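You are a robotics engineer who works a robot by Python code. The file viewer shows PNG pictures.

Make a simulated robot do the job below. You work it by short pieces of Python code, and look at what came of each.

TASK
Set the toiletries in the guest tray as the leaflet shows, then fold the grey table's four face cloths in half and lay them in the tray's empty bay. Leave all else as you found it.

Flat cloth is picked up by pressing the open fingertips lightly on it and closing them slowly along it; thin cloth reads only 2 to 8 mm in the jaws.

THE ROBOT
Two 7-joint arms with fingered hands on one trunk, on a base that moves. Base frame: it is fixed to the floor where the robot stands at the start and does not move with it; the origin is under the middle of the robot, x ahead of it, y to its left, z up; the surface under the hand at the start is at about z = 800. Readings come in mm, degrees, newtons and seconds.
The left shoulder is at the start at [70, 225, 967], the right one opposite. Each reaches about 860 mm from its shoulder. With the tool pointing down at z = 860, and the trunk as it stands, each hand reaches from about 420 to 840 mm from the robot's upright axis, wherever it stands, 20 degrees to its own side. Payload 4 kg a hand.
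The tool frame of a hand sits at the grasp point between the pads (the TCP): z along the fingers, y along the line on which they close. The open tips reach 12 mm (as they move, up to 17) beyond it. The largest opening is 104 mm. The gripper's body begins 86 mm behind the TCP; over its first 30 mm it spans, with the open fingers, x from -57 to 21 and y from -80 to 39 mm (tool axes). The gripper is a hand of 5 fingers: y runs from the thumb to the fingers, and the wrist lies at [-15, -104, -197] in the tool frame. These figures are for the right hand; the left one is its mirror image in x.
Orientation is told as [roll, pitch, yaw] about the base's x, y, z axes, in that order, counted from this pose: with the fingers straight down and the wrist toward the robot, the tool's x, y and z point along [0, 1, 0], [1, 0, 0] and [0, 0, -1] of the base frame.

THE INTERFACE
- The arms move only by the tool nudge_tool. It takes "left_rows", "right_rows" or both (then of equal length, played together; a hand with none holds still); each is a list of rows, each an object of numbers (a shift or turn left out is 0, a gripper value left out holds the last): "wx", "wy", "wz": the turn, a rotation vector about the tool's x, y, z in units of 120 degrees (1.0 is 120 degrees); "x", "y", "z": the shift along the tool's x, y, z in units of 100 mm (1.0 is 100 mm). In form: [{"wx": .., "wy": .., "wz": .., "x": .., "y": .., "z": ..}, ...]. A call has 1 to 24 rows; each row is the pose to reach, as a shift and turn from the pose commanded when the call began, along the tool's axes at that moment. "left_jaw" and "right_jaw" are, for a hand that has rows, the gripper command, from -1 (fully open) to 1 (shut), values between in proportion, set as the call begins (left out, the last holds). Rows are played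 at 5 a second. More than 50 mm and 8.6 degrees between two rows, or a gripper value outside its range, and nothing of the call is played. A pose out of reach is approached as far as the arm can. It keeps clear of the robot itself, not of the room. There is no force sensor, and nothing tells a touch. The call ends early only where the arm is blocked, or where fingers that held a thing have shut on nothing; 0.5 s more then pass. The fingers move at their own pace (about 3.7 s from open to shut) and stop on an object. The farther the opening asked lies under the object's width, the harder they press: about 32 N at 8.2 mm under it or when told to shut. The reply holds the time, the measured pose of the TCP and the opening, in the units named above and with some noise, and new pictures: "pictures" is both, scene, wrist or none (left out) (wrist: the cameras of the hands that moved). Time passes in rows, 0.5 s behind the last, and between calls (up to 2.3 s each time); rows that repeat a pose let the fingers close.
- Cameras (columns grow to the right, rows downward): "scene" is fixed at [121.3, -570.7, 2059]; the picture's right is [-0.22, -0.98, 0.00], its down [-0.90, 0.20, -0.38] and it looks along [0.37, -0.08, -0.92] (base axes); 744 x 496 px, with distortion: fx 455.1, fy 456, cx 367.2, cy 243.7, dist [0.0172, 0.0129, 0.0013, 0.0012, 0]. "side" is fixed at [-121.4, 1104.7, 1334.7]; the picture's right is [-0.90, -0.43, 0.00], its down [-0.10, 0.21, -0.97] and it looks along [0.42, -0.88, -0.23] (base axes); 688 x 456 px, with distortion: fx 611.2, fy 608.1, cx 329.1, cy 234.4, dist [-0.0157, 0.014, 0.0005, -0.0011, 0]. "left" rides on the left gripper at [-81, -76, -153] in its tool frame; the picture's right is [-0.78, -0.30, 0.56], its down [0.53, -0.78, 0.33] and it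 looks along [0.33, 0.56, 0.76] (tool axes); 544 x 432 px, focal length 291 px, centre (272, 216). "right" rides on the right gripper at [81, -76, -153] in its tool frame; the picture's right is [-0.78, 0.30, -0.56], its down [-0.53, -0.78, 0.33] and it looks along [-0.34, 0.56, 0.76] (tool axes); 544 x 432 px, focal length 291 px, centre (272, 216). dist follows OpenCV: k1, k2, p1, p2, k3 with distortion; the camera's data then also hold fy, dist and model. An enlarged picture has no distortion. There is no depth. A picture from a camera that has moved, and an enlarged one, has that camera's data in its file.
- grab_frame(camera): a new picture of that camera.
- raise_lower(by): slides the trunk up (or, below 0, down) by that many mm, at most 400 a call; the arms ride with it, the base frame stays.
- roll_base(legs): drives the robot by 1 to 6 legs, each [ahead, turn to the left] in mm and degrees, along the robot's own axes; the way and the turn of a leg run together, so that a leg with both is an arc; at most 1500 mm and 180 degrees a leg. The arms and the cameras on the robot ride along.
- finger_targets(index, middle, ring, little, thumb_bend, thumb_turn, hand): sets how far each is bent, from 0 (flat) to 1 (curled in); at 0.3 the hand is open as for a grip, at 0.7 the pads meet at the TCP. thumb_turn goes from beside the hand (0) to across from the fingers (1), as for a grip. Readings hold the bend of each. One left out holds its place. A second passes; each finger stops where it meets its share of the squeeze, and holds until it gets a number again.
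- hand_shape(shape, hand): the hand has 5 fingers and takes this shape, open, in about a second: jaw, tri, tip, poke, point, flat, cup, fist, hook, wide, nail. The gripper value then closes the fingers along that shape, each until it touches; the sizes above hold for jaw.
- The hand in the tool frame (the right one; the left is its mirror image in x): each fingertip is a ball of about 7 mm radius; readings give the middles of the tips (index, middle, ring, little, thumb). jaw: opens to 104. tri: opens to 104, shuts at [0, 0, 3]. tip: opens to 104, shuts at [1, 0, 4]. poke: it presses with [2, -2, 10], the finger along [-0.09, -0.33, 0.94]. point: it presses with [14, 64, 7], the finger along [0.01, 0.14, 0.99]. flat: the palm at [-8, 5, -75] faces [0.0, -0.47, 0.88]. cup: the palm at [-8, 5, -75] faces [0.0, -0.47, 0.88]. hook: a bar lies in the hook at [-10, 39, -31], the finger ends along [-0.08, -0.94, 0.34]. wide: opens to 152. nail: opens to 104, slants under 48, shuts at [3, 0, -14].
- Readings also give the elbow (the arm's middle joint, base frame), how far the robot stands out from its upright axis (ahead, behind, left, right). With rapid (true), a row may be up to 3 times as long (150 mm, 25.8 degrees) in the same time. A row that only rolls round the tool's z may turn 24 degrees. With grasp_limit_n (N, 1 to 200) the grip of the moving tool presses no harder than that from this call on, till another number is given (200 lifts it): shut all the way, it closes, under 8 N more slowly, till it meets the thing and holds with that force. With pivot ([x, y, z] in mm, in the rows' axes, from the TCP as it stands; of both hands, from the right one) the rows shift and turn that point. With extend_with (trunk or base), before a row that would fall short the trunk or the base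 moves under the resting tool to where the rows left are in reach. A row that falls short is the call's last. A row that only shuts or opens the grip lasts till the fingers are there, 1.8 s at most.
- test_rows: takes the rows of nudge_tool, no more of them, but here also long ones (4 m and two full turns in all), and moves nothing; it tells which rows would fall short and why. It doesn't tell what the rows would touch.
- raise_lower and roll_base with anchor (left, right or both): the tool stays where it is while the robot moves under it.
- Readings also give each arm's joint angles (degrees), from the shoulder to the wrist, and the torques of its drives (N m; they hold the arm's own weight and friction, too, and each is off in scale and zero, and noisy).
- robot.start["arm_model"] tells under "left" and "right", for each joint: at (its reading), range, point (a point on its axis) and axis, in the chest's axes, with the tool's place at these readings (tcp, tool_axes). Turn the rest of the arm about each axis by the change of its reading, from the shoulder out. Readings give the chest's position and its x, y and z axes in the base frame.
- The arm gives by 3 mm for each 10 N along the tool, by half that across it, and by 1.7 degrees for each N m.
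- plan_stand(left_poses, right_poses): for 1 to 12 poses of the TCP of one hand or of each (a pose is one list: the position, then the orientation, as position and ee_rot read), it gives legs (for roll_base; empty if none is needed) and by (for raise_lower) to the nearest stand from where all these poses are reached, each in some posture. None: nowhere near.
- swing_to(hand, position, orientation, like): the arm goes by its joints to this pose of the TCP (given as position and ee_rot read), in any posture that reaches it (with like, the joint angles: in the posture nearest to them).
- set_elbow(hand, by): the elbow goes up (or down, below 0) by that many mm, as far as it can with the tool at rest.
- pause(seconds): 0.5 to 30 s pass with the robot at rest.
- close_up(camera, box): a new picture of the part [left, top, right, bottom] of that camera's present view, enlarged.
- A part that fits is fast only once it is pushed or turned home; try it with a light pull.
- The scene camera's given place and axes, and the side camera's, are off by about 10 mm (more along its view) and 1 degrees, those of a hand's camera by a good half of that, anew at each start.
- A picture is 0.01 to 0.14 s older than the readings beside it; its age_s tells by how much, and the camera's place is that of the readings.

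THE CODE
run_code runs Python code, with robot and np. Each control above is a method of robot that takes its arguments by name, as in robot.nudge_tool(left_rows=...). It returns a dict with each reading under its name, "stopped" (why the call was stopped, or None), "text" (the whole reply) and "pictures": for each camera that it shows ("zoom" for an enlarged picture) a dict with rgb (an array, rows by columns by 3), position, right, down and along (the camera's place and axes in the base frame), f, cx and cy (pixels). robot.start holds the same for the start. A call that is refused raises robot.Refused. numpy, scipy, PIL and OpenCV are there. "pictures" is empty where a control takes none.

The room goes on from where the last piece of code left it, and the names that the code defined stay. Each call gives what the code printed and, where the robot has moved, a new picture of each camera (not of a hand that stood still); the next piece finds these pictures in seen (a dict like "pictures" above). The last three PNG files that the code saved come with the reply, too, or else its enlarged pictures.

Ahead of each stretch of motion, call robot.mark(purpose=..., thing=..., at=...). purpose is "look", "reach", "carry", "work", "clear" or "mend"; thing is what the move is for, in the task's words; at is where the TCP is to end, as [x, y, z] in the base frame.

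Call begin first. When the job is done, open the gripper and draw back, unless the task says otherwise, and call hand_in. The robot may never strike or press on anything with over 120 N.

Request:
begin()

```text
The code runs in /workdir/runs/start0.
clock: 0.0
left_position: [610.5, 39.9, 992.5]
left_ee_rot: [0.1, 0.0, 0.0]
left_width: 103.7
left_shape: jaw
left_bend: [0.3, 0.3, 0.3, 0.3, 0.3, 0.97]
left_fingertips: [[-6.0, 57.3, 2.6], [10.9, 59.3, 4.0], [27.5, 59.9, -0.2], [42.8, 57.0, -18.9], [-0.4, -58.4, 2.2]]
left_joint angles: [86.8, 4.8, -39.7, 79.4, 35.7, -115.2, 42.3]
left_joint torques: [17.99, 0.31, 3.66, 2.68, -0.56, 0.25, 0.11]
left_elbow: [400.0, 240.0, 964.1]
right_position: [405.0, -376.1, 981.2]
right_ee_rot: [0.1, 0.0, 0.0]
right_width: 103.7
right_shape: jaw
right_bend: [0.3, 0.3, 0.3, 0.3, 0.3, 0.97]
right_fingertips: [[5.8, 58.2, 3.3], [-11.3, 59.3, 3.2], [-27.7, 59.9, 0.0], [-42.9, 56.2, -18.6], [0.1, -58.5, 1.9]]
right_joint angles: [24.3, 127.1, -4.2, 120.2, 115.9, -57.7, 25.5]
right_joint torques: [2.26, 5.48, 7.98, -4.4, -0.18, 0.77, 0.03]
right_elbow: [7.0, -489.0, 1155.0]
trunk travel left (down, up): [-462.0, 478.0]
robot x, y, heading: [3.1, -0.7, 0.2]
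stands out: [690.0, 270.0, 310.0, 570.0]
chest position: [0.1, -0.1, 967.0]
chest axes: [[1.0, 0.0, -0.0002], [0.0, 1.0, 0.0001], [0.0002, -0.0001, 1.0]]
at 0 s; pictures: scene, right, left, side
```

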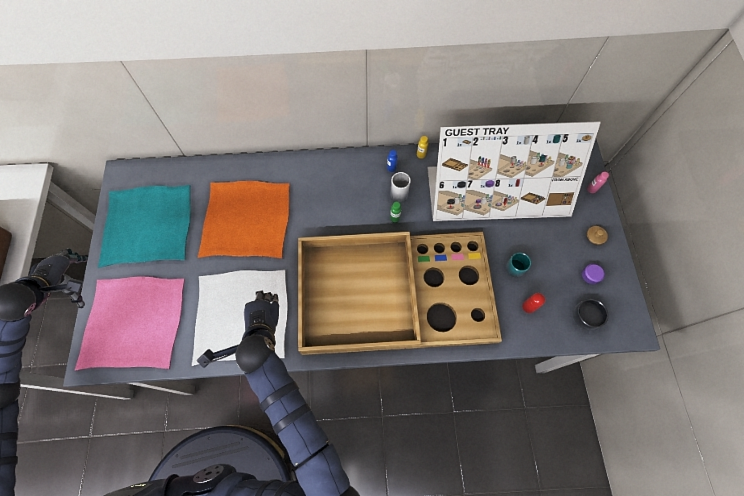

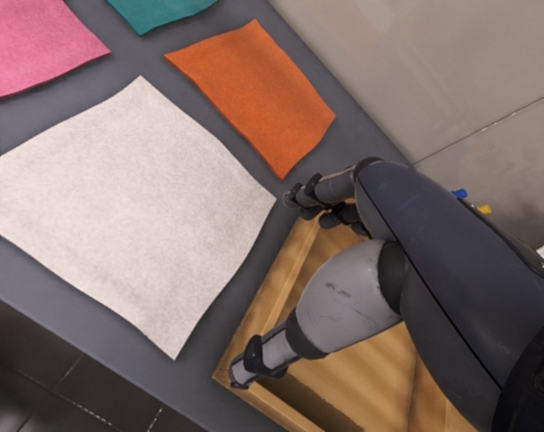

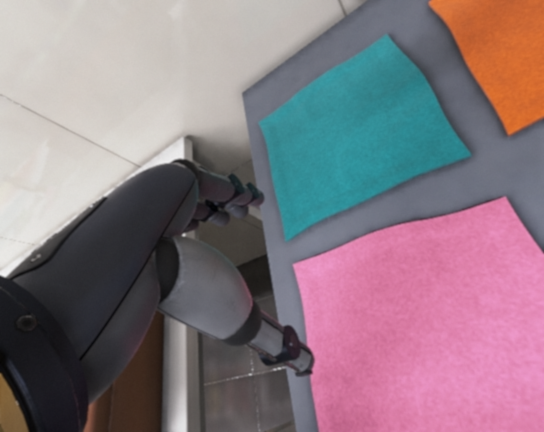

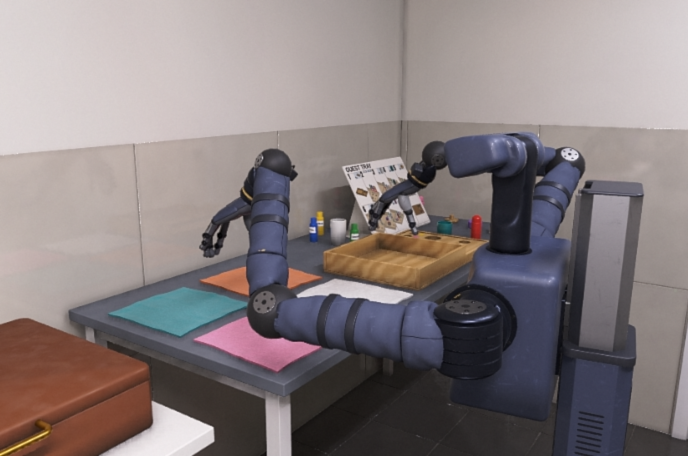

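```python
import numpy as np, cv2
from PIL import Image
print(robot.start.keys())
print(robot.start['arm_model'])
for k,v in robot.start['pictures'].items():
    print(k,{a:(b if a!='rgb' else b.shape) for a,b in v.items()})
def save(r,name,key='zoom'):
    p=r['pictures'][key]
    Image.fromarray(p['rgb']).save(name)
    print(name,{a:(b if a!='rgb' else b.shape) for a,b in p.items()})
    return p
z1=save(robot.close_up(camera='scene',box=[425,115,610,230]),'a.png')
z2=save(robot.close_up(camera='scene',box=[430,130,530,185]),'b.png')
z3=save(robot.close_up(camera='scene',box=[500,125,605,185]),'c.png')
```

```text
dict_keys(['stopped', 'text', 'clock', 'left_position', 'left_ee_rot', 'left_width', 'left_shape', 'left_bend', 'left_fingertips', 'left_joint angles', 'left_joint torques', 'left_elbow', 'right_position', 'right_ee_rot', 'right_width', 'right_shape', 'right_bend', 'right_fingertips', 'right_joint angles', 'right_joint torques', 'right_elbow', 'trunk travel left (down, up)', 'robot x, y, heading', 'stands out', 'chest position', 'chest axes', 'pictures', 'arm_model'])
{'left': {'at': [86.76, 4.79, -39.66, 79.36, 35.68, -115.17, 42.31], 'range': [[-66.0, 170.0], [-23.0, 147.0], [-147.0, 147.0], [2.0, 144.0], [-164.0, 164.0], [-115.0, 115.0], [-172.0, 172.0]], 'point': [[69.9, 155.1, 0.1], [69.9, 225.1, 0.0], [168.4, 233.4, -5.5], [400.1, 240.0, -3.2], [447.0, 183.5, 66.5], [505.7, 55.0, 222.9], [538.8, 55.0, 179.0]], 'axis': [[0.0, -1.0, 0.0001], [0.0564, 0.0001, 0.9984], [-0.9949, -0.0835, 0.0562], [0.0282, -0.7672, -0.6407], [-0.2787, 0.6096, -0.7422], [-0.5371, -0.7395, -0.4057], [-0.602, -0.0009, 0.7985]], 'slides': [False, False, False, False, False, False, False], 'tcp': [610.2, 40.2, 25.7], 'tool_axes': [[-0.0006, 1.0, 0.0007], [1.0, 0.0006, 0.0003],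 [0.0003, 0.0007, -1.0]]}, 'right': {'at': [24.33, 127.06, -4.23, 120.19, 115.94, -57.71, 25.46], 'range': [[-66.0, 170.0], [-23.0, 147.0], [-147.0, 147.0], [2.0, 144.0], [-164.0, 164.0], [-115.0, 115.0], [-172.0, 172.0]], 'point': [[69.9, -154.9, 0.1], [69.9, -224.9, 0.1], [45.3, -303.9, 54.5], [6.5, -489.1, 188.5], [104.0, -467.3, 204.8], [300.3, -390.8, 211.8], [333.4, -390.8, 167.8]], 'axis': [[0.0, -1.0, 0.0001], [-0.9111, -0.0001, -0.4122], [-0.2484, -0.7979, 0.5492], [-0.2608, 0.6011, 0.7554], [0.9313, 0.3628, 0.0328], [0.3428, -0.9032, 0.2581], [0.6017, 0.0001, -0.7987]], 'slides': [False, False, False, False, False, False, False], 'tcp': [404.8, -375.8, 14.5], 'tool_axes': [[0.0006, 1.0, 0.0006], [1.0, -0.0006, -0.0001], [-0.0001, 0.0006, -1.0]]}}
scene {'position': array([ 121.3, -570.7, 2059. ]), 'right': array([-0.2161, -0.9764,  0.    ]), 'down': array([-0.9028,  0.1998, -0.3808]), 'along': array([ 0.3718, -0.0823, -0.9247]), 'f': 455.1, 'cx': 367.2, 'cy': 243.7, 'fy': 456.0, 'dist': array([0.0172, 0.0129, 0.0013, 0.0012, 0.    ]), 'model': 'radial', 'age_s': 0.038, 'rgb': (496, 744, 3)}
right {'position': array([ 327.9, -294.1, 1134.8]), 'right': array([ 0.296 , -0.7774,  0.5549]), 'down': array([-0.7777, -0.5334, -0.3325]), 'along': array([ 0.5546, -0.3333, -0.7626]), 'f': 290.9, 'cx': 272.0, 'cy': 216.0, 'age_s': 0.042, 'rgb': (432, 544, 3)}
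left {'position': array([ 533.6,  -41.5, 1144.3]), 'right': array([-0.2963, -0.7751, -0.558 ]), 'down': array([-0.7773,  0.5353, -0.3307]), 'along': array([ 0.555 ,  0.3358, -0.7611]), 'f': 290.9, 'cx': 272.0, 'cy': 216.0, 'age_s': 0.043, 'rgb': (432, 544, 3)}
side {'position': array([-121.4, 1104.7, 1334.7]), 'right': array([-0.902 , -0.4318,  0.    ]), 'down': array([-0.0983,  0.2054, -0.9737]), 'along': array([ 0.4205, -0.8783, -0.2277]), 'f': 611.2, 'cx': 329.1, 'cy': 234.4, 'fy': 608.1, 'dist': array([-0.0157,  0.014 ,  0.0005, -0.0011,  0.    ]), 'model': 'radial', 'age_s': 0.019, 'rgb': (456, 688, 3)}
a.png {'position': array([ 121.3, -570.7, 2059. ]), 'right': array([-0.2161, -0.9764,  0.    ]), 'down': array([-0.9028,  0.1998, -0.3808]), 'along': array([ 0.3718, -0.0823, -0.9247]), 'f': 1847.2, 'cx': -234.1, 'cy': 538.1, 'age_s': 0.038, 'rgb': (500, 744, 3)}
b.png {'position': array([ 121.3, -570.7, 2059. ]), 'right': array([-0.2161, -0.9764,  0.    ]), 'down': array([-0.9028,  0.1998, -0.3808]), 'along': array([ 0.3718, -0.0823, -0.9247]), 'f': 3403.6, 'cx': -469.1, 'cy': 892.5, 'age_s': 0.038, 'rgb': (500, 744, 3)}
c.png {'position': array([ 121.3, -570.7, 2059. ]), 'right': array([-0.2161, -0.9764,  0.    ]), 'down': array([-0.9028,  0.1998, -0.3808]), 'along': array([ 0.3718, -0.0823, -0.9247]), 'f': 3264.0, 'cx': -949.1, 'cy': 883.2, 'age_s': 0.038, 'rgb': (500, 744, 3)}
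at 0 s; pictures: a.png, b.png, c.png
```

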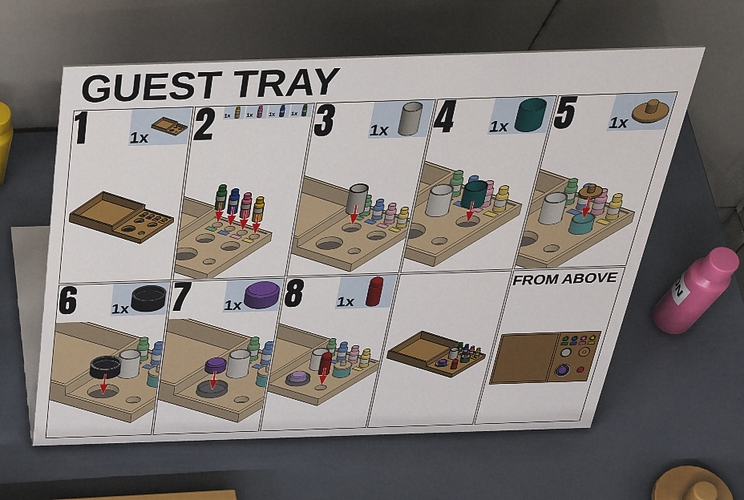

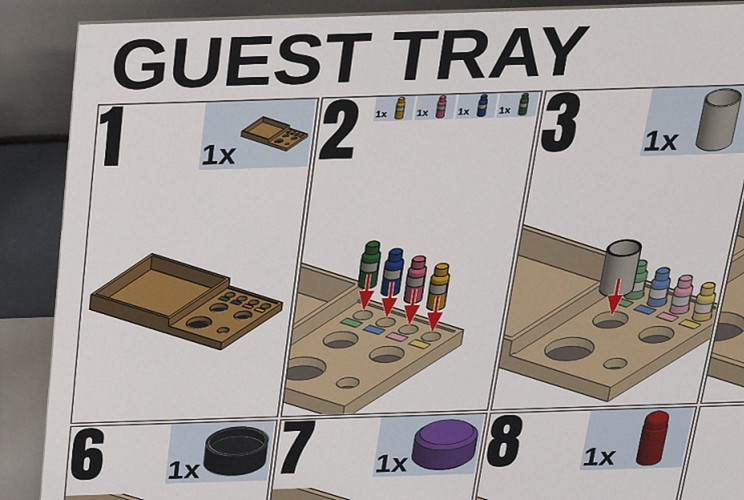

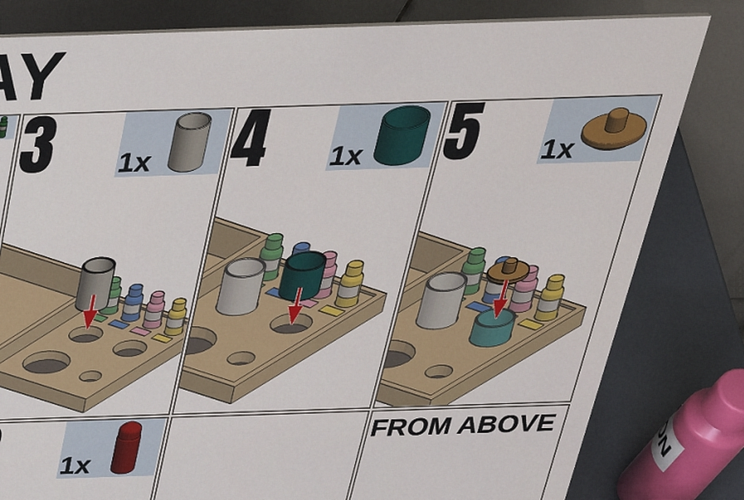

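```python
z1=save(robot.close_up(camera='scene',box=[430,172,520,225]),'a.png')
z2=save(robot.close_up(camera='scene',box=[500,172,590,225]),'b.png')
z3=save(robot.close_up(camera='scene',box=[405,215,625,355]),'c.png')
```

```text
a.png {'position': array([ 121.3, -570.7, 2059. ]), 'right': array([-0.2161, -0.9764,  0.    ]), 'down': array([-0.9028,  0.1998, -0.3808]), 'along': array([ 0.3718, -0.0823, -0.9247]), 'f': 3778.8, 'cx': -520.7, 'cy': 624.4, 'age_s': 0.038, 'rgb': (500, 744, 3)}
b.png {'position': array([ 121.3, -570.7, 2059. ]), 'right': array([-0.2161, -0.9764,  0.    ]), 'down': array([-0.9028,  0.1998, -0.3808]), 'along': array([ 0.3718, -0.0823, -0.9247]), 'f': 3806.0, 'cx': -1107.4, 'cy': 627.1, 'age_s': 0.038, 'rgb': (500, 744, 3)}
c.png {'position': array([ 121.3, -570.7, 2059. ]), 'right': array([-0.2161, -0.9764,  0.    ]), 'down': array([-0.9028,  0.1998, -0.3808]), 'along': array([ 0.3718, -0.0823, -0.9247]), 'f': 1553.8, 'cx': -128.7, 'cy': 109.8, 'age_s': 0.038, 'rgb': (500, 744, 3)}
at 0 s; pictures: a.png, b.png, c.png
```

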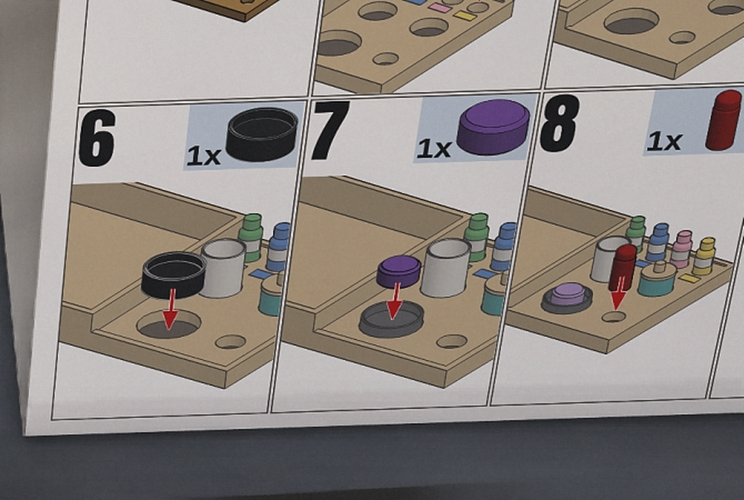

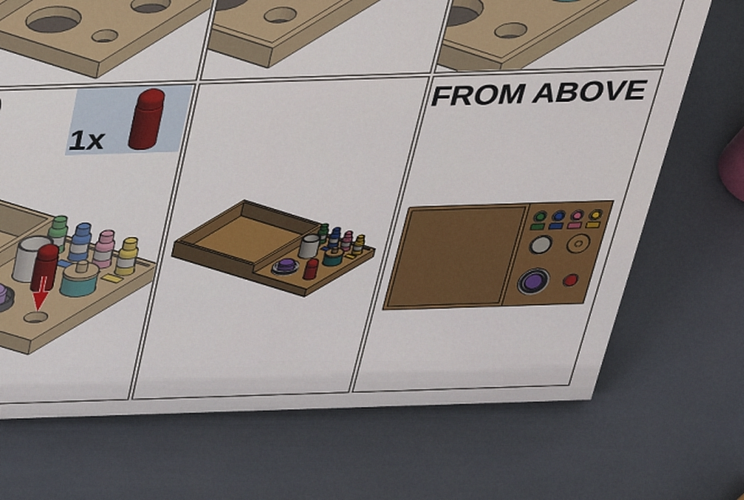

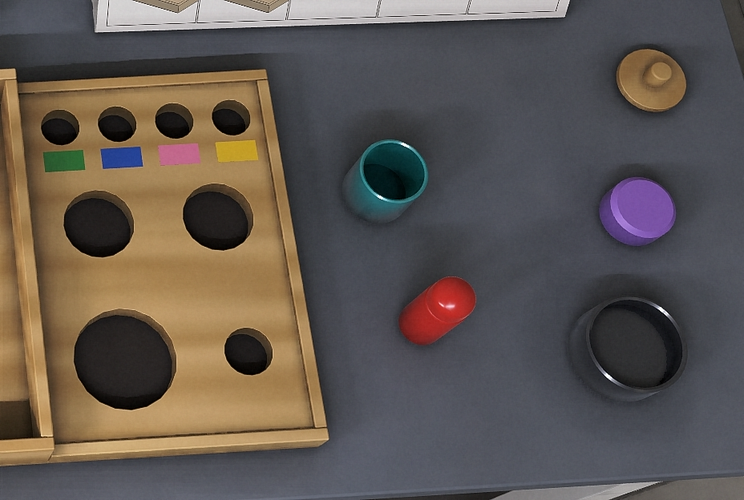

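```python
z4=save(robot.close_up(camera='scene',box=[340,128,480,228]),'d.png')
z5=save(robot.close_up(camera='side',box=[295,180,415,260]),'e.png')
z6=save(robot.close_up(camera='side',box=[390,180,510,260]),'f.png')
```

```text
d.png {'position': array([ 121.3, -570.7, 2059. ]), 'right': array([-0.2161, -0.9764,  0.    ]), 'down': array([-0.9028,  0.1998, -0.3808]), 'along': array([ 0.3718, -0.0823, -0.9247]), 'f': 2281.3, 'cx': 158.0, 'cy': 578.7, 'age_s': 0.038, 'rgb': (500, 744, 3)}
e.png {'position': array([-121.4, 1104.7, 1334.7]), 'right': array([-0.902 , -0.4318,  0.    ]), 'down': array([-0.0983,  0.2054, -0.9737]), 'along': array([ 0.4205, -0.8783, -0.2277]), 'f': 3435.8, 'cx': 198.1, 'cy': 307.6, 'age_s': 0.019, 'rgb': (452, 688, 3)}
f.png {'position': array([-121.4, 1104.7, 1334.7]), 'right': array([-0.902 , -0.4318,  0.    ]), 'down': array([-0.0983,  0.2054, -0.9737]), 'along': array([ 0.4205, -0.8783, -0.2277]), 'f': 3432.2, 'cx': -336.5, 'cy': 307.7, 'age_s': 0.019, 'rgb': (452, 688, 3)}
at 0 s; pictures: d.png, e.png, f.png
```

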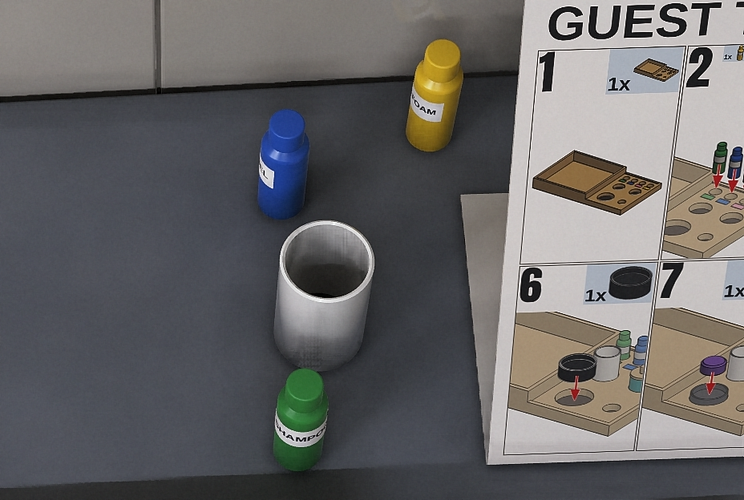

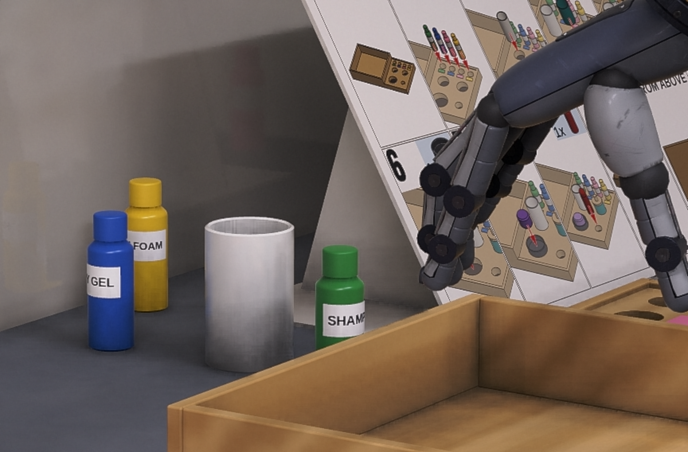

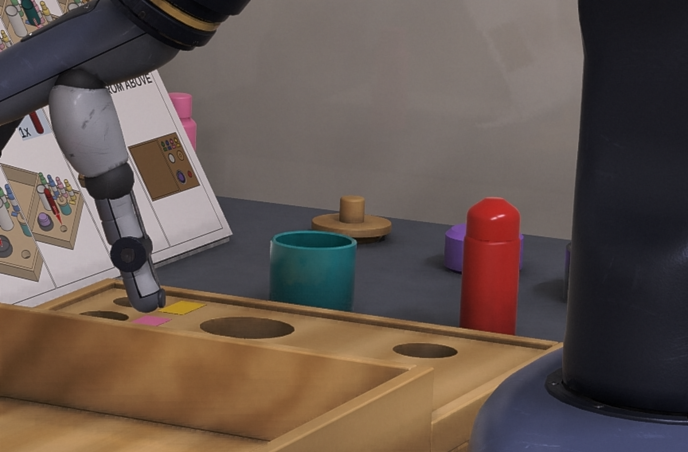

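```python
from scipy.spatial.transform import Rotation as Rot
from scipy.optimize import least_squares
np.set_printoptions(precision=1,suppress=True,linewidth=160)
def camR(p): 
    return np.array([p['right'],p['down'],p['along']],float)
def norm_xy(p,u,v):
    fx=p['f']; fy=p.get('fy',fx)
    if 'dist' in p and p['dist'] is not None:
        K=np.array([[fx,0,p['cx']],[0,fy,p['cy']],[0,0,1.]])
        x,y=cv2.undistortPoints(np.array([[[u,v]]],float),K,np.array(p['dist'],float))[0,0]
    else: x,y=(u-p['cx'])/fx,(v-p['cy'])/fy
    return x,y
def ray(p,u,v):
    x,y=norm_xy(p,u,v)
    d=camR(p).T@np.array([x,y,1.]); return np.array(p['position'],float),d/np.linalg.norm(d)
def atz(p,u,v,z):
    o,d=ray(p,u,v); return o+d*(z-o[2])/d[2]
def proj(p,P):
    P=np.atleast_2d(np.array(P,float)); c=(P-p['position'])@camR(p).T
    x=c[:,0]/c[:,2]; y=c[:,1]/c[:,2]
    if 'dist' in p and p['dist'] is not None:
        k1,k2,p1,p2,k3=p['dist']; r2=x*x+y*y; s=1+k1*r2+k2*r2**2+k3*r2**3
        x,y=x*s+2*p1*x*y+p2*(r2+2*x*x), y*s+p1*(r2+2*y*y)+2*p2*x*y
    return np.stack([p['f']*x+p['cx'],p.get('fy',p['f'])*y+p['cy']],1)
def tri(obs):
    A=np.zeros((3,3));b=np.zeros(3);rs=[]
    for p,u,v in obs:
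        o,d=ray(p,u,v);M=np.eye(3)-np.outer(d,d);A+=M;b+=M@o;rs.append((o,M))
    X=np.linalg.solve(A,b); return X,[round(float(np.linalg.norm(M@(X-o))),1) for o,M in rs]
S0=robot.start['pictures']
sc=S0['scene']
for n,(u,v) in dict(tFL=(107,161),tNL=(64,386),tNR=(660,349),trayNL=(298,353),trayFL=(298,238),trayFR=(483,232),trayNR=(501,342),green=(395,220),blue=(391,168),yel=(421,155),cup=(400,194),pink=(593,190),teal=(517,267),red=(529,307),lid=(597,236),soap=(593,275),dish=(590,315),
   c1a=(109,191),c1b=(191,185),c1c=(185,261),c1d=(98,266),c2a=(210,182),c2b=(290,183),c2c=(283,259),c2d=(198,257),c3a=(97,280),c3b=(184,278),c3c=(169,368),c3d=(75,370),c4a=(199,276),c4b=(286,270),c4c=(285,359),c4d=(192,365),leafL=(436,221),leafR=(572,217)).items():
    print(n,atz(sc,u,v,800))
print(tri([(sc,109,191),(S0['left'],260,122),(S0['side'],185,288)]))
print(tri([(sc,184,278),(S0['left'],506,196),(S0['right'],111,52)]))
print(tri([(sc,185,261),(S0['left'],471,155),(S0['right'],140,36)]))
print(tri([(sc,198,257),(S0['left'],509,136),(S0['right'],164,55)]))
```

```text
tFL [1089.1   72.1  800. ]
tNL [407.  181.7 800. ]
tNR [  157.7 -1388.2   800. ]
trayNL [ 355.2 -429.7  800. ]
trayFL [ 690.6 -483.5  800. ]
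trayFR [  589.3 -1032.2   800. ]
trayNR [ 264.9 -977.6  800. ]
green [ 685.5 -782.6  800. ]
blue [ 867.2 -814.   800. ]
yel [ 893.6 -920.6  800. ]
cup [ 769.4 -819.3  800. ]
pink [  652.5 -1410.4   800. ]
teal [  461.4 -1094.1   800. ]
red [  341.1 -1086.4   800. ]
lid [  503.7 -1359.6   800. ]
soap [  391.6 -1298.9   800. ]
dish [  283.7 -1243.6   800. ]
c1a [976.1  66.8 800. ]
c1b [ 943.  -183.3  800. ]
c1c [ 690.  -147.8  800. ]
c1d [729.4  99.1 800. ]
c2a [ 941.  -242.5  800. ]
c2b [ 882.9 -488.9  800. ]
c2c [ 633.7 -429.6  800. ]
c2d [ 694.4 -185.9  800. ]
c3a [686.2 101.6 800. ]
c3b [ 637.8 -141.5  800. ]
c3c [391.9 -86.6 800. ]
c3d [442.3 155.4 800. ]
c4a [ 634.5 -184.2  800. ]
c4b [ 597.9 -433.2  800. ]
c4c [ 347.1 -392.8  800. ]
c4d [ 386.2 -146.9  800. ]
leafL [ 655.2 -903.9  800. ]
leafR [  578.8 -1311.5   800. ]
(array([842.7,   5.4, 903.6]), [52.4, 26.5, 56.5])
(array([ 643.1, -139.4,  794.7]), [2.8, 2.3, 4.0])
(array([ 699.3, -145. ,  795.2]), [6.5, 4.2, 6.0])
(array([ 699.8, -183.5,  794.7]), [2.8, 4.3, 5.9])
at 0 s; pictures: none, as the robot has not moved
```

```python
from PIL import ImageDraw
SZ=dict(scene=(744,496),side=(688,456),left=(544,432),right=(544,432))
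def zoom(cam,u,v,k=6):
    W,H=SZ[cam]; w,h=W/k,H/k
    l=min(max(u-w/2,0),W-w); t=min(max(v-h/2,0),H-h)
    p=robot.close_up(camera=cam,box=[int(round(l)),int(round(t)),int(round(l+w)),int(round(t+h))])['pictures']['zoom']; p['cam']=cam
    return p
def conv(pa,pb,u,v):
    x,y=norm_xy(pa,u,v); return pb['f']*x+pb['cx'],pb.get('fy',pb['f'])*y+pb['cy']
def montage(items,name,base,T=200,cols=5,k=6):
    rows=(len(items)+cols-1)//cols
    M=Image.new('RGB',(cols*T,rows*T)); D=ImageDraw.Draw(M); out=[]
    for i,(n,cam,u,v) in enumerate(items):
        p=zoom(cam,u,v,k); a,b=conv(base[cam],p,u,v); l=int(round(a-T/2)); t=int(round(b-T/2))
        X,Y=(i%cols)*T,(i//cols)*T
        M.paste(Image.fromarray(p['rgb']).crop((l,t,l+T,t+T)),(X,Y))
        D.rectangle([X,Y,X+T,Y+T],outline=(255,255,0)); D.text((X+3,Y+2),f'{i} {n} {cam}',fill=(255,255,0))
        q={a_:b_ for a_,b_ in p.items() if a_!='rgb'}; q['cx']=p['cx']-l+X; q['cy']=p['cy']-t+Y; q['name']=n
        out.append(q)
    M.save(name); return out
m1=montage([('c1a','scene',109,191),('c1b','scene',191,185),('c1c','scene',185,261),('c1d','scene',98,266),('c2a','scene',210,182),
('c2b','scene',290,183),('c2c','scene',283,259),('c2d','scene',198,257),('c3a','scene',97,280),('c3b','scene',184,278),
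('c3c','scene',169,368),('c3d','scene',75,370),('c4a','scene',199,276),('c4b','scene',286,270),('c4c','scene',285,359),
('tFL','scene',107,161),('tNL','scene',64,386),('trNL','scene',298,353),('trFL','scene',298,238),('trFM','scene',410,233)],'a.png',S0)
m2=montage([('c1a','left',260,122),('c1b','left',389,35),('c1c','left',471,155),('c1d','left',286,239),('c2a','left',430,2),
('c2d','left',509,136),('c3a','left',293,264),('c3b','left',506,196),('tFL','left',243,92),('c1c','right',140,36),
('c2a','right',164,55),('c2b','right',254,19),('c2c','right',336,116),('c2d','right',284,179),('c3b','right',111,52),
('c4a','right',140,75),('c4b','right',277,198),('c4c','right',175,360),('trNL','right',213,376),('c3c','right',2,97)],'b.png',S0)
m3=montage([('c1a','side',109,314),('c1b','side',185,288),('c1c','side',248,302),('c1d','side',181,336),('c2a','side',200,280),
('c2c','side',321,277),('c3a','side',194,339),('c3d','side',276,370),('c4b','side',333,279),('c4c','side',413,294),
('tFL','side',69,311),('tNL','side',283,387),('trNL','side',420,272),('trFL','side',324,251),('trFM','side',379,232),
('trNM','side',467,244),('trFR','side',410,229),('trNR','side',488,240),('leafTL','side',342,167),('leafTR','side',400,157)],'c.png',S0)
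```

```text
at 0 s; pictures: a.png, b.png, c.png
```

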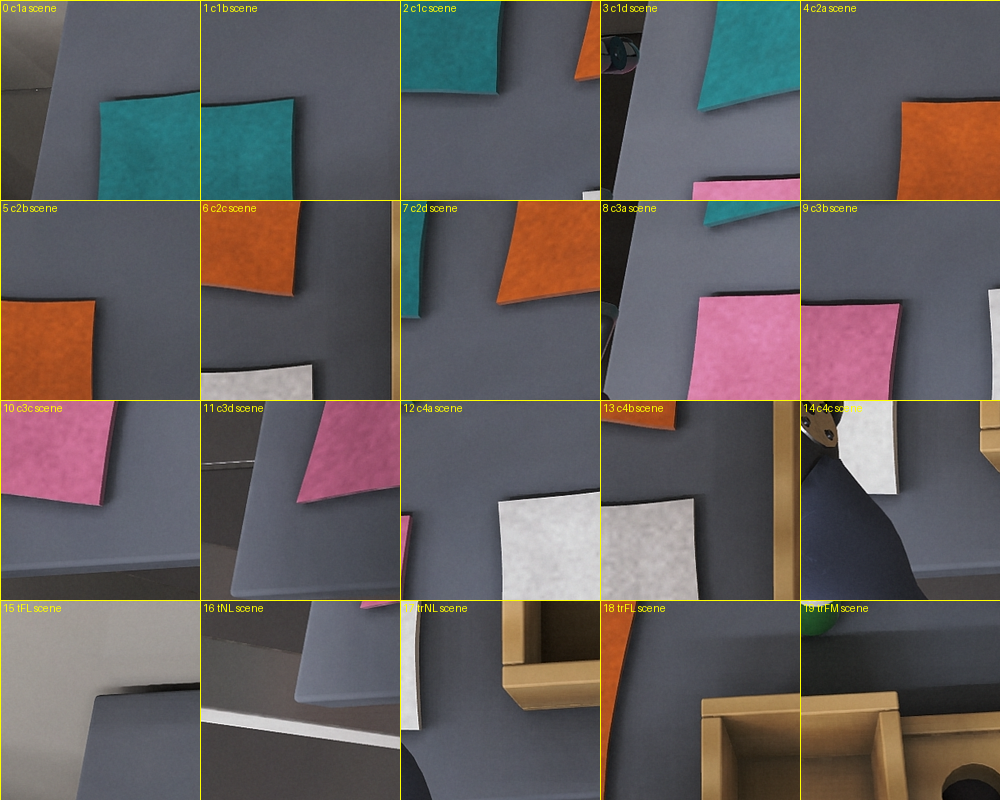

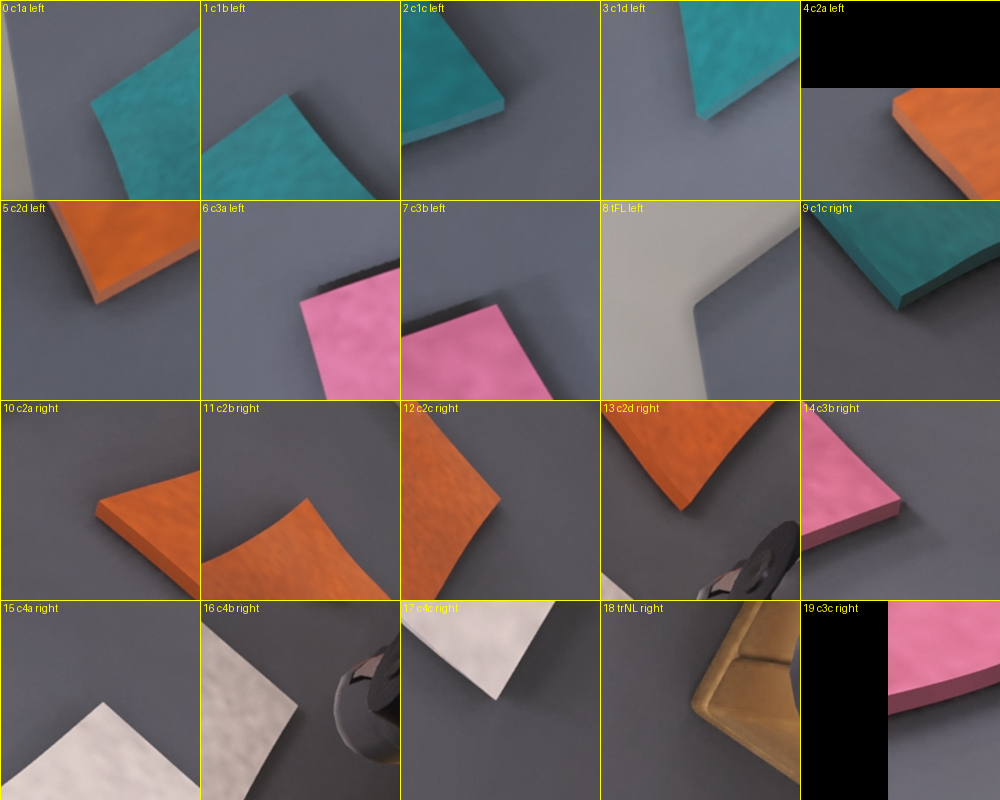

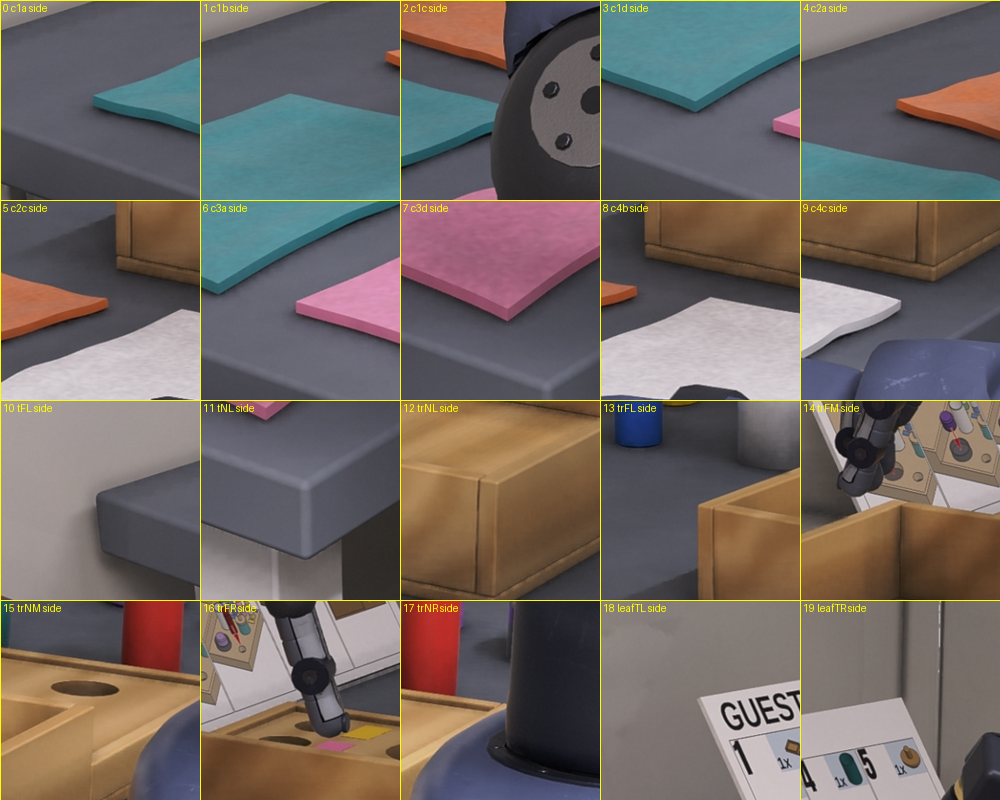

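```python
OBS=[]  # (name, cam, pic, u, v)
def addm(m,lst):
    for e in lst:
        i,u,v=e[:3]; n=e[3] if len(e)>3 else m[i]['name']
        OBS.append((n,m[i]['cam'],m[i],u,v))
addm(m1,[(0,100,102),(1,293,99),(2,497,92),(3,697,109),(4,902,102),(5,95,301),(6,292,294),(7,497,301),(8,700,297),(9,899,304),(10,99,504),(11,296,501),(12,498,502),(13,693,499),(14,896,493),(17,503,686),(18,702,699),(19,896,691)])
addm(m2,[(0,91,103),(1,286,94),(2,504,98),(3,697,114),(4,894,100),(5,95,290),(6,300,302),(7,497,304),(9,901,297),(10,100,501),(11,307,498),(12,501,498),(13,685,498),(14,901,498),(15,103,702),(16,298,706),(17,496,699),(18,693,705)])
addm(m3,[(0,94,97),(1,290,94),(3,695,101),(4,897,100,'c2d_x'),(5,107,298),(6,296,304),(7,508,308),(8,710,297),(9,900,301),(12,497,484),(13,699,504),(15,94,706),(17,504,704),(18,701,697),(19,899,697)])
m4=montage([('trNM','scene',421,346),('trNR','scene',501,341),('trFR','scene',483,232),('leafTL','scene',441,128),('leafTR','scene',601,122),
('greenT','scene',396,206),('blueT','scene',392,154),('yelT','scene',424,140),('pinkT','scene',604,175),('cupT','scene',401,180),
('tealT','scene',520,262),('redT','scene',538,299),('lidT','scene',599,235),('soapT','scene',595,272),('dishT','scene',593,312),
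('h1','scene',423,249),('h2','scene',440,248),('h3','scene',456,247),('h4','scene',473,246),('hred','scene',478,315)],'a.png',S0)
m5=montage([('greenT','side',354,228),('blueT','side',313,224),('yelT','side',320,217),('pinkT','side',421,198),('cupT','side',338,224),
('tealT','side',445,224),('redT','side',476,219),('lidT','side',451,218),('soapT','side',472,222),('hred','side',464,242),
('hteal','side',433,238),('leafBR','side',430,222),('rthumb','side',416,233),('rfing','side',373,226),('lfing','side',209,252),
('rthumb','right',241,376),('rfing','right',292,200),('lthumb','left',303,365),('lfing','left',254,200),('lthumb','scene',80,302)],'b.png',S0)
m6=montage([('hcup','scene',433,277),('hteal','scene',469,275),('hdish','scene',441,317),('leafBR','scene',572,217),('leafBL','scene',436,221),('lfing','scene',82,258),('rfing','scene',268,297),('c4d','scene',192,365),('tNR','scene',660,349),('tFR','scene',597,140)],'c.png',S0,T=250,cols=4)
```

```text
at 0 s; pictures: a.png, b.png, c.png
```

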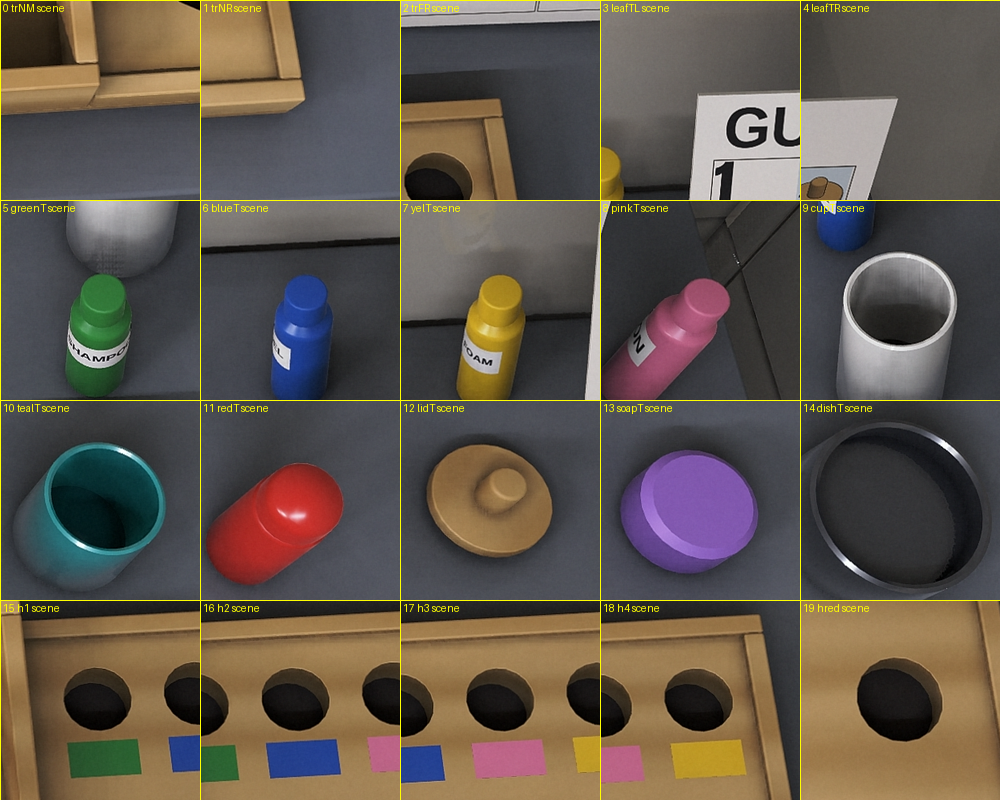

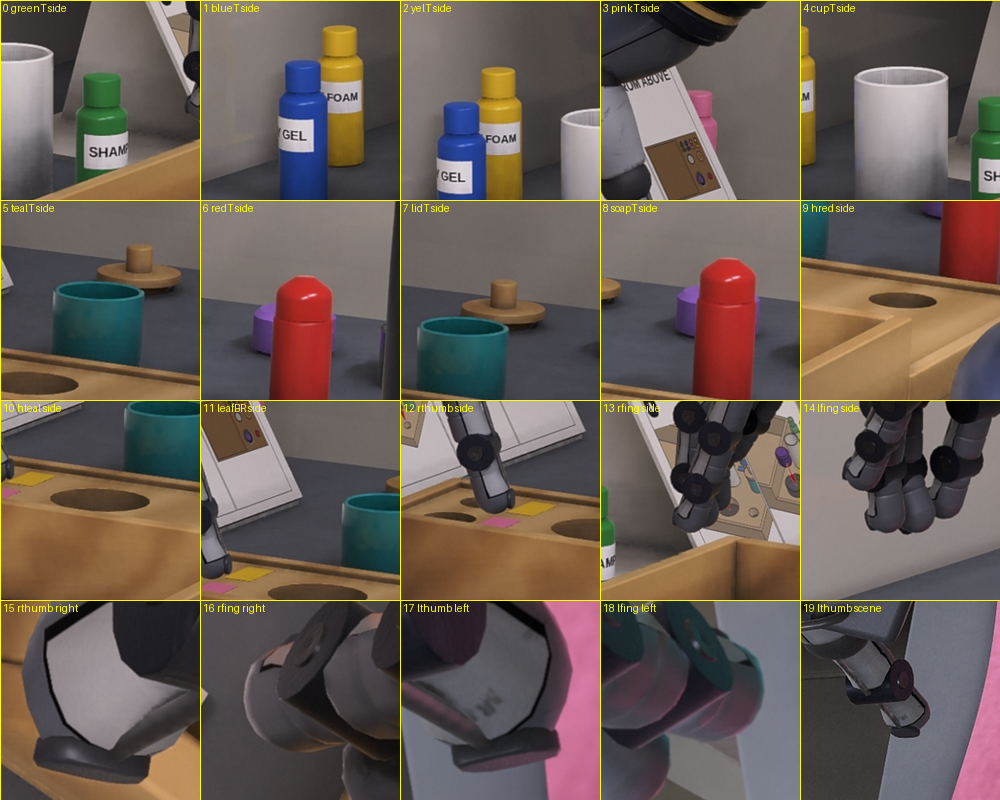

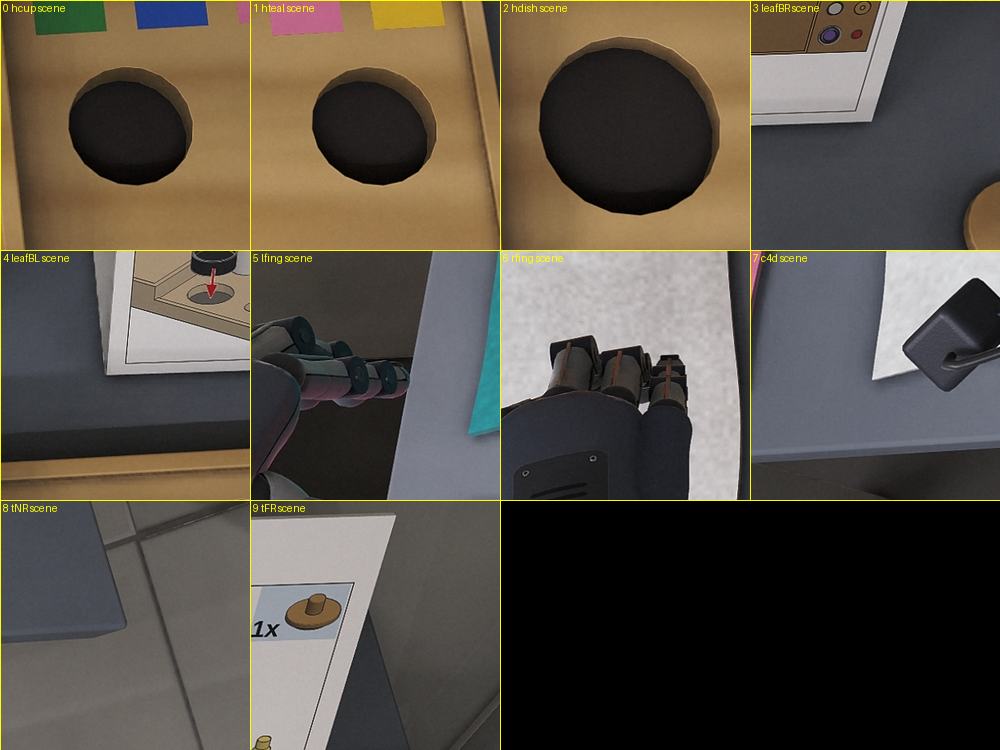

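```python
ren={'c2a':'c2d','c2b':'c2a','c2c':'c2b','c2d':'c2c'}
OBS=[((ren.get(n,n) if c=='right' else ('c2a' if n=='c2d_x' else n)),c,p,u,v) for n,c,p,u,v in OBS]
addm(m4,[(0,99,88),(1,304,101),(2,500,99),(3,698,95),(4,897,99),(5,104,294),(6,306,293),(7,501,293),(8,707,298),(9,900,301),(10,105,498),(12,507,485),(13,699,498),(14,902,508),(15,97.5,699.5),(16,295.5,699.5),(17,500,700),(18,698.5,700.5),(19,899.5,699)])
addm(m5,[(0,102,76),(1,303,64),(2,498,71),(4,901,76),(5,99,291),(7,504,282),(9,902.5,300.5),(10,99.5,499),(11,301,498),(12,496,499),(15,88,697),(17,497,690),(19,908,717)])
addm(m6,[(0,130.5,126),(1,374.5,126),(2,629.5,126),(3,872,121),(4,106,375),(7,873,380)])
R0=np.array([[0,1,0],[1,0,0],[0,0,-1.]]).T
def Rt(rpy): return Rot.from_euler('xyz',rpy,degrees=True).as_matrix()@R0
def tip_world(st,h,i): return np.array(st[h+'_position'])+Rt(st[h+'_ee_rot'])@np.array(st[h+'_fingertips'][i])
KNOWN={'rthumb':(tip_world(robot.start,'right',4),1.5),'lthumb':(tip_world(robot.start,'left',4),1.5)}
CAMS=['scene','side','left','right']
COR={c:np.zeros(6) for c in CAMS}
def fix(p,cam=None,cor=None):
    cam=cam or p['cam']; c=(cor or COR)[cam]; R=camR(p)
    q=dict(p); Rn=Rot.from_rotvec(np.radians(c[3:])).as_matrix()@R
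    q['position']=np.array(p['position'])+R.T@c[:3]; q['right'],q['down'],q['along']=Rn; q['cam']=cam
    return q
GROUPS=[(['c1a','c1b','c1c','c1d','c2a','c2b','c2c','c2d','c3a','c3b','c3c','c3d','c4a','c4b','c4c','c4d'],0.7),(['trNL','trFL','trFM','trNM'],0.3),(['trNR','trFR'],0.3),(['greenT','blueT','yelT','pinkT'],0.3),(['h1','h2','h3','h4','hred','hteal','hcup','hdish'],0.2),(['leafTL','leafTR'],0.5),(['leafBL','leafBR'],0.5)]
PTS={}
def bundle(verbose=True):
    names=sorted({o[0] for o in OBS}); X0=[]
    for n in names:
        ob=[(fix(p,c),u,v) for m,c,p,u,v in OBS if m==n]
        if n in PTS: X0.append(PTS[n])
        elif n in KNOWN: X0.append(KNOWN[n][0])
        elif len(ob)>1: X0.append(tri(ob)[0])
        else: X0.append(atz(*ob[0],830))
    idx={n:i for i,n in enumerate(names)}
    def res(x,show=False):
        cor={c:x[6*i:6*i+6] for i,c in enumerate(CAMS)}; X=x[24:].reshape(-1,3); r=[]
        for n,c,p,u,v in OBS:
            e=proj(fix(p,c,cor),X[idx[n]])[0]-[u,v]
            k=p['f']/S0[c]['f']
            s=(0.25 if c in('scene','side') else 0.4)*k
            if 'thumb' in n: s*= (3 if c in('scene','side') else 6)
            r+=list(e/s)
            if show and np.abs(e/s).max()>2: print('  res',n,c,e/k)
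        for c in CAMS:
            s=(10,10,15,1,1,1) if c in('scene','side') else (5,5,7,.6,.6,.6)
            r+=list(cor[c]/s)
        for n,(P,s) in KNOWN.items():
            if n in idx: r+=list((X[idx[n]]-P)/s)
        for g,s in GROUPS:
            z=np.array([X[idx[n],2] for n in g if n in idx]); r+=list((z-z.mean())/s)
        r+=list((X[:,2]-830)/500)
        return np.array(r)
    x0=np.concatenate([COR[c] for c in CAMS]+[np.ravel(X0)])
    s=least_squares(res,x0,loss='soft_l1',f_scale=2,x_scale='jac',max_nfev=40)
    for i,c in enumerate(CAMS): COR[c]=s.x[6*i:6*i+6]
    for n in names: PTS[n]=s.x[24:].reshape(-1,3)[idx[n]]
    res(s.x,True); sd=np.sqrt(np.diag(np.linalg.inv(s.jac.T@s.jac)))
    print('cost',s.cost)
    for i,c in enumerate(CAMS): print(c,np.round(COR[c],2).tolist(),np.round(sd[6*i:6*i+6],2).tolist())
    if verbose:
        for n in names: print(n,PTS[n],sd[24:].reshape(-1,3)[idx[n]],sum(o[0]==n for o in OBS))
bundle()
```

```text
res c4c scene [ 1.4 -0.1]
  res trNL scene [-7.1  2.8]
  res trNL right [3.  0.3]
  res trNL side [-1.3  1.5]
  res trNR side [1.8 0.1]
cost 140.23225100598367
scene [-1.23, 3.77, 2.54, -0.07, 0.14, -0.64] [4.44, 4.63, 5.91, 0.18, 0.15, 0.21]
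side [-9.2, -6.74, 7.12, 0.31, -0.14, -0.16] [5.78, 3.32, 8.65, 0.09, 0.23, 0.09]
left [-0.12, -2.03, -7.62, 0.15, 0.06, 0.35] [1.91, 1.83, 2.37, 0.22, 0.25, 0.21]
right [3.11, -2.32, 1.85, -0.25, 1.07, 0.04] [1.82, 2.01, 2.18, 0.23, 0.21, 0.21]
blueT [ 862.7 -813.   886.8] [4.6 4.5 3. ] 2
c1a [979.7  66.6 805.6] [3.9 3.1 3.1] 3
c1b [ 946.3 -179.4  804.7] [3.8 2.5 3.1] 3
c1c [ 697.7 -144.1  805.1] [2.3 1.9 3.1] 3
c1d [731.  102.6 805. ] [2.6 2.6 3.1] 3
c2a [ 939.9 -243.6  806.2] [3.8 2.5 3.2] 4
c2b [ 880.6 -484.4  804.8] [4.  2.9 3.2] 2
c2c [ 638.  -422.8  805.8] [2.5 2.3 3.1] 3
c2d [ 696.6 -181.8  804.8] [2.3 1.9 3.1] 3
c3a [693.7 104.4 804.5] [2.4 2.5 3.1] 3
c3b [ 639.1 -138.7  805.5] [2.  1.8 3.1] 3
c3c [394.9 -81.4 805.2] [1.5 1.9 3.2] 1
c3d [449.1 161.3 805.1] [1.9 2.6 3.1] 2
c4a [ 636.6 -180.9  805.3] [2.1 1.8 3.2] 2
c4b [ 599.3 -427.   805.1] [2.3 2.3 3.1] 3
c4c [ 351.3 -389.   805.3] [1.7 2.1 3.1] 3
c4d [ 387.9 -141.   805.2] [1.5 1.9 3.2] 1
cupT [ 764.9 -812.3  888.2] [4.1 4.4 3. ] 2
dishT [  276.1 -1226.5   830. ] [ 64.2 268.4 500. ] 1
greenT [ 689.3 -779.8  886.9] [3.7 4.2 2.9] 2
h1 [ 562.9 -828.1  827.6] [3.5 4.5 3.2] 1
h2 [ 554.7 -876.2  827.6] [3.6 4.8 3.2] 1
h3 [ 546.6 -924.2  827.6] [3.7 5.1 3.2] 1
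h4 [ 538.1 -972.2  827.6] [3.9 5.4 3.2] 1
hcup [ 472.8 -835.9  827.6] [3.3 4.6 3.2] 1
hdish [ 358.1 -824.6  827.6] [3.1 4.6 3.2] 1
hred [ 341.7 -922.8  827.6] [3.4 5.2 3.2] 2
hteal [ 455.9 -934.3  827.6] [3.5 5.2 3.2] 2
leafBL [ 652.  -888.4  803.8] [4.1 4.9 3.8] 1
leafBR [  571.4 -1299.5   803.8] [5.2 7.6 3.7] 2
leafTL [ 797.7 -917.1 1064.2] [4.6 5.  2.6] 2
leafTR [  717.2 -1326.6  1064. ] [5.7 7.7 2.6] 2
lidT [  494.  -1343.3   830.6] [5.2 7.9 3.6] 2
lthumb [551.9  39.9 990.5] [1.3 1.4 1.5] 2
pinkT [  645.8 -1398.    886.8] [5.7 8.2 3. ] 1
rthumb [ 346.3 -376.1  978.5] [1.3 1.4 1.5] 2
soapT [  386.2 -1279.6   830. ] [109.1 290.1 500. ] 1
tealT [  453.3 -1078.4   855.2] [4.1 6.1 3.2] 2
trFL [ 662.8 -485.4  863.8] [2.7 2.7 2.9] 2
trFM [ 609.9 -798.1  863.8] [3.5 4.3 2.9] 1
trFR [  572.8 -1013.8   832. ] [4.1 5.6 3.2] 1
trNL [ 347.6 -413.3  863.9] [1.9 3.4 2.9] 3
trNM [ 295.7 -744.1  863.8] [2.7 4.2 2.9] 2
trNR [ 261. -960.  832.] [3.6 5.6 3.2] 2
yelT [ 889.9 -918.2  886.8] [5.  5.1 3. ] 2
at 0 s; pictures: none, as the robot has not moved
```

```python
def overlay(p,pts,name,cam=None,circles=()):
    q=fix(p,cam); im=Image.fromarray(p['rgb']).convert('RGB'); D=ImageDraw.Draw(im)
    for n,P in pts.items():
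        if (np.array(P)-q['position'])@q['along']<10: continue
        u,v=proj(q,P)[0]; D.line([u-4,v,u+4,v],fill=(255,255,0)); D.line([u,v-4,u,v+4],fill=(255,255,0)); D.text((u+4,v+2),n,fill=(255,255,0))
    for C,r in circles:
        t=np.linspace(0,2*np.pi,37); uv=proj(q,np.array(C)+r*np.stack([np.cos(t),np.sin(t),0*t],1))
        for a in uv: D.ellipse([a[0]-.8,a[1]-.8,a[0]+.8,a[1]+.8],fill=(0,255,255))
    im.save(name)
P={k:v for k,v in PTS.items() if k.startswith('tr')}; P['x']=np.array([348.6,-431.4,863.8])
p=zoom('side',405,262,3.5); overlay(p,P,'a.png')
p=zoom('right',290,330,2); overlay(p,P,'b.png')
p=zoom('scene',395,295,3); overlay(p,P,'c.png')
```

```text
at 0 s; pictures: a.png, b.png, c.png
```

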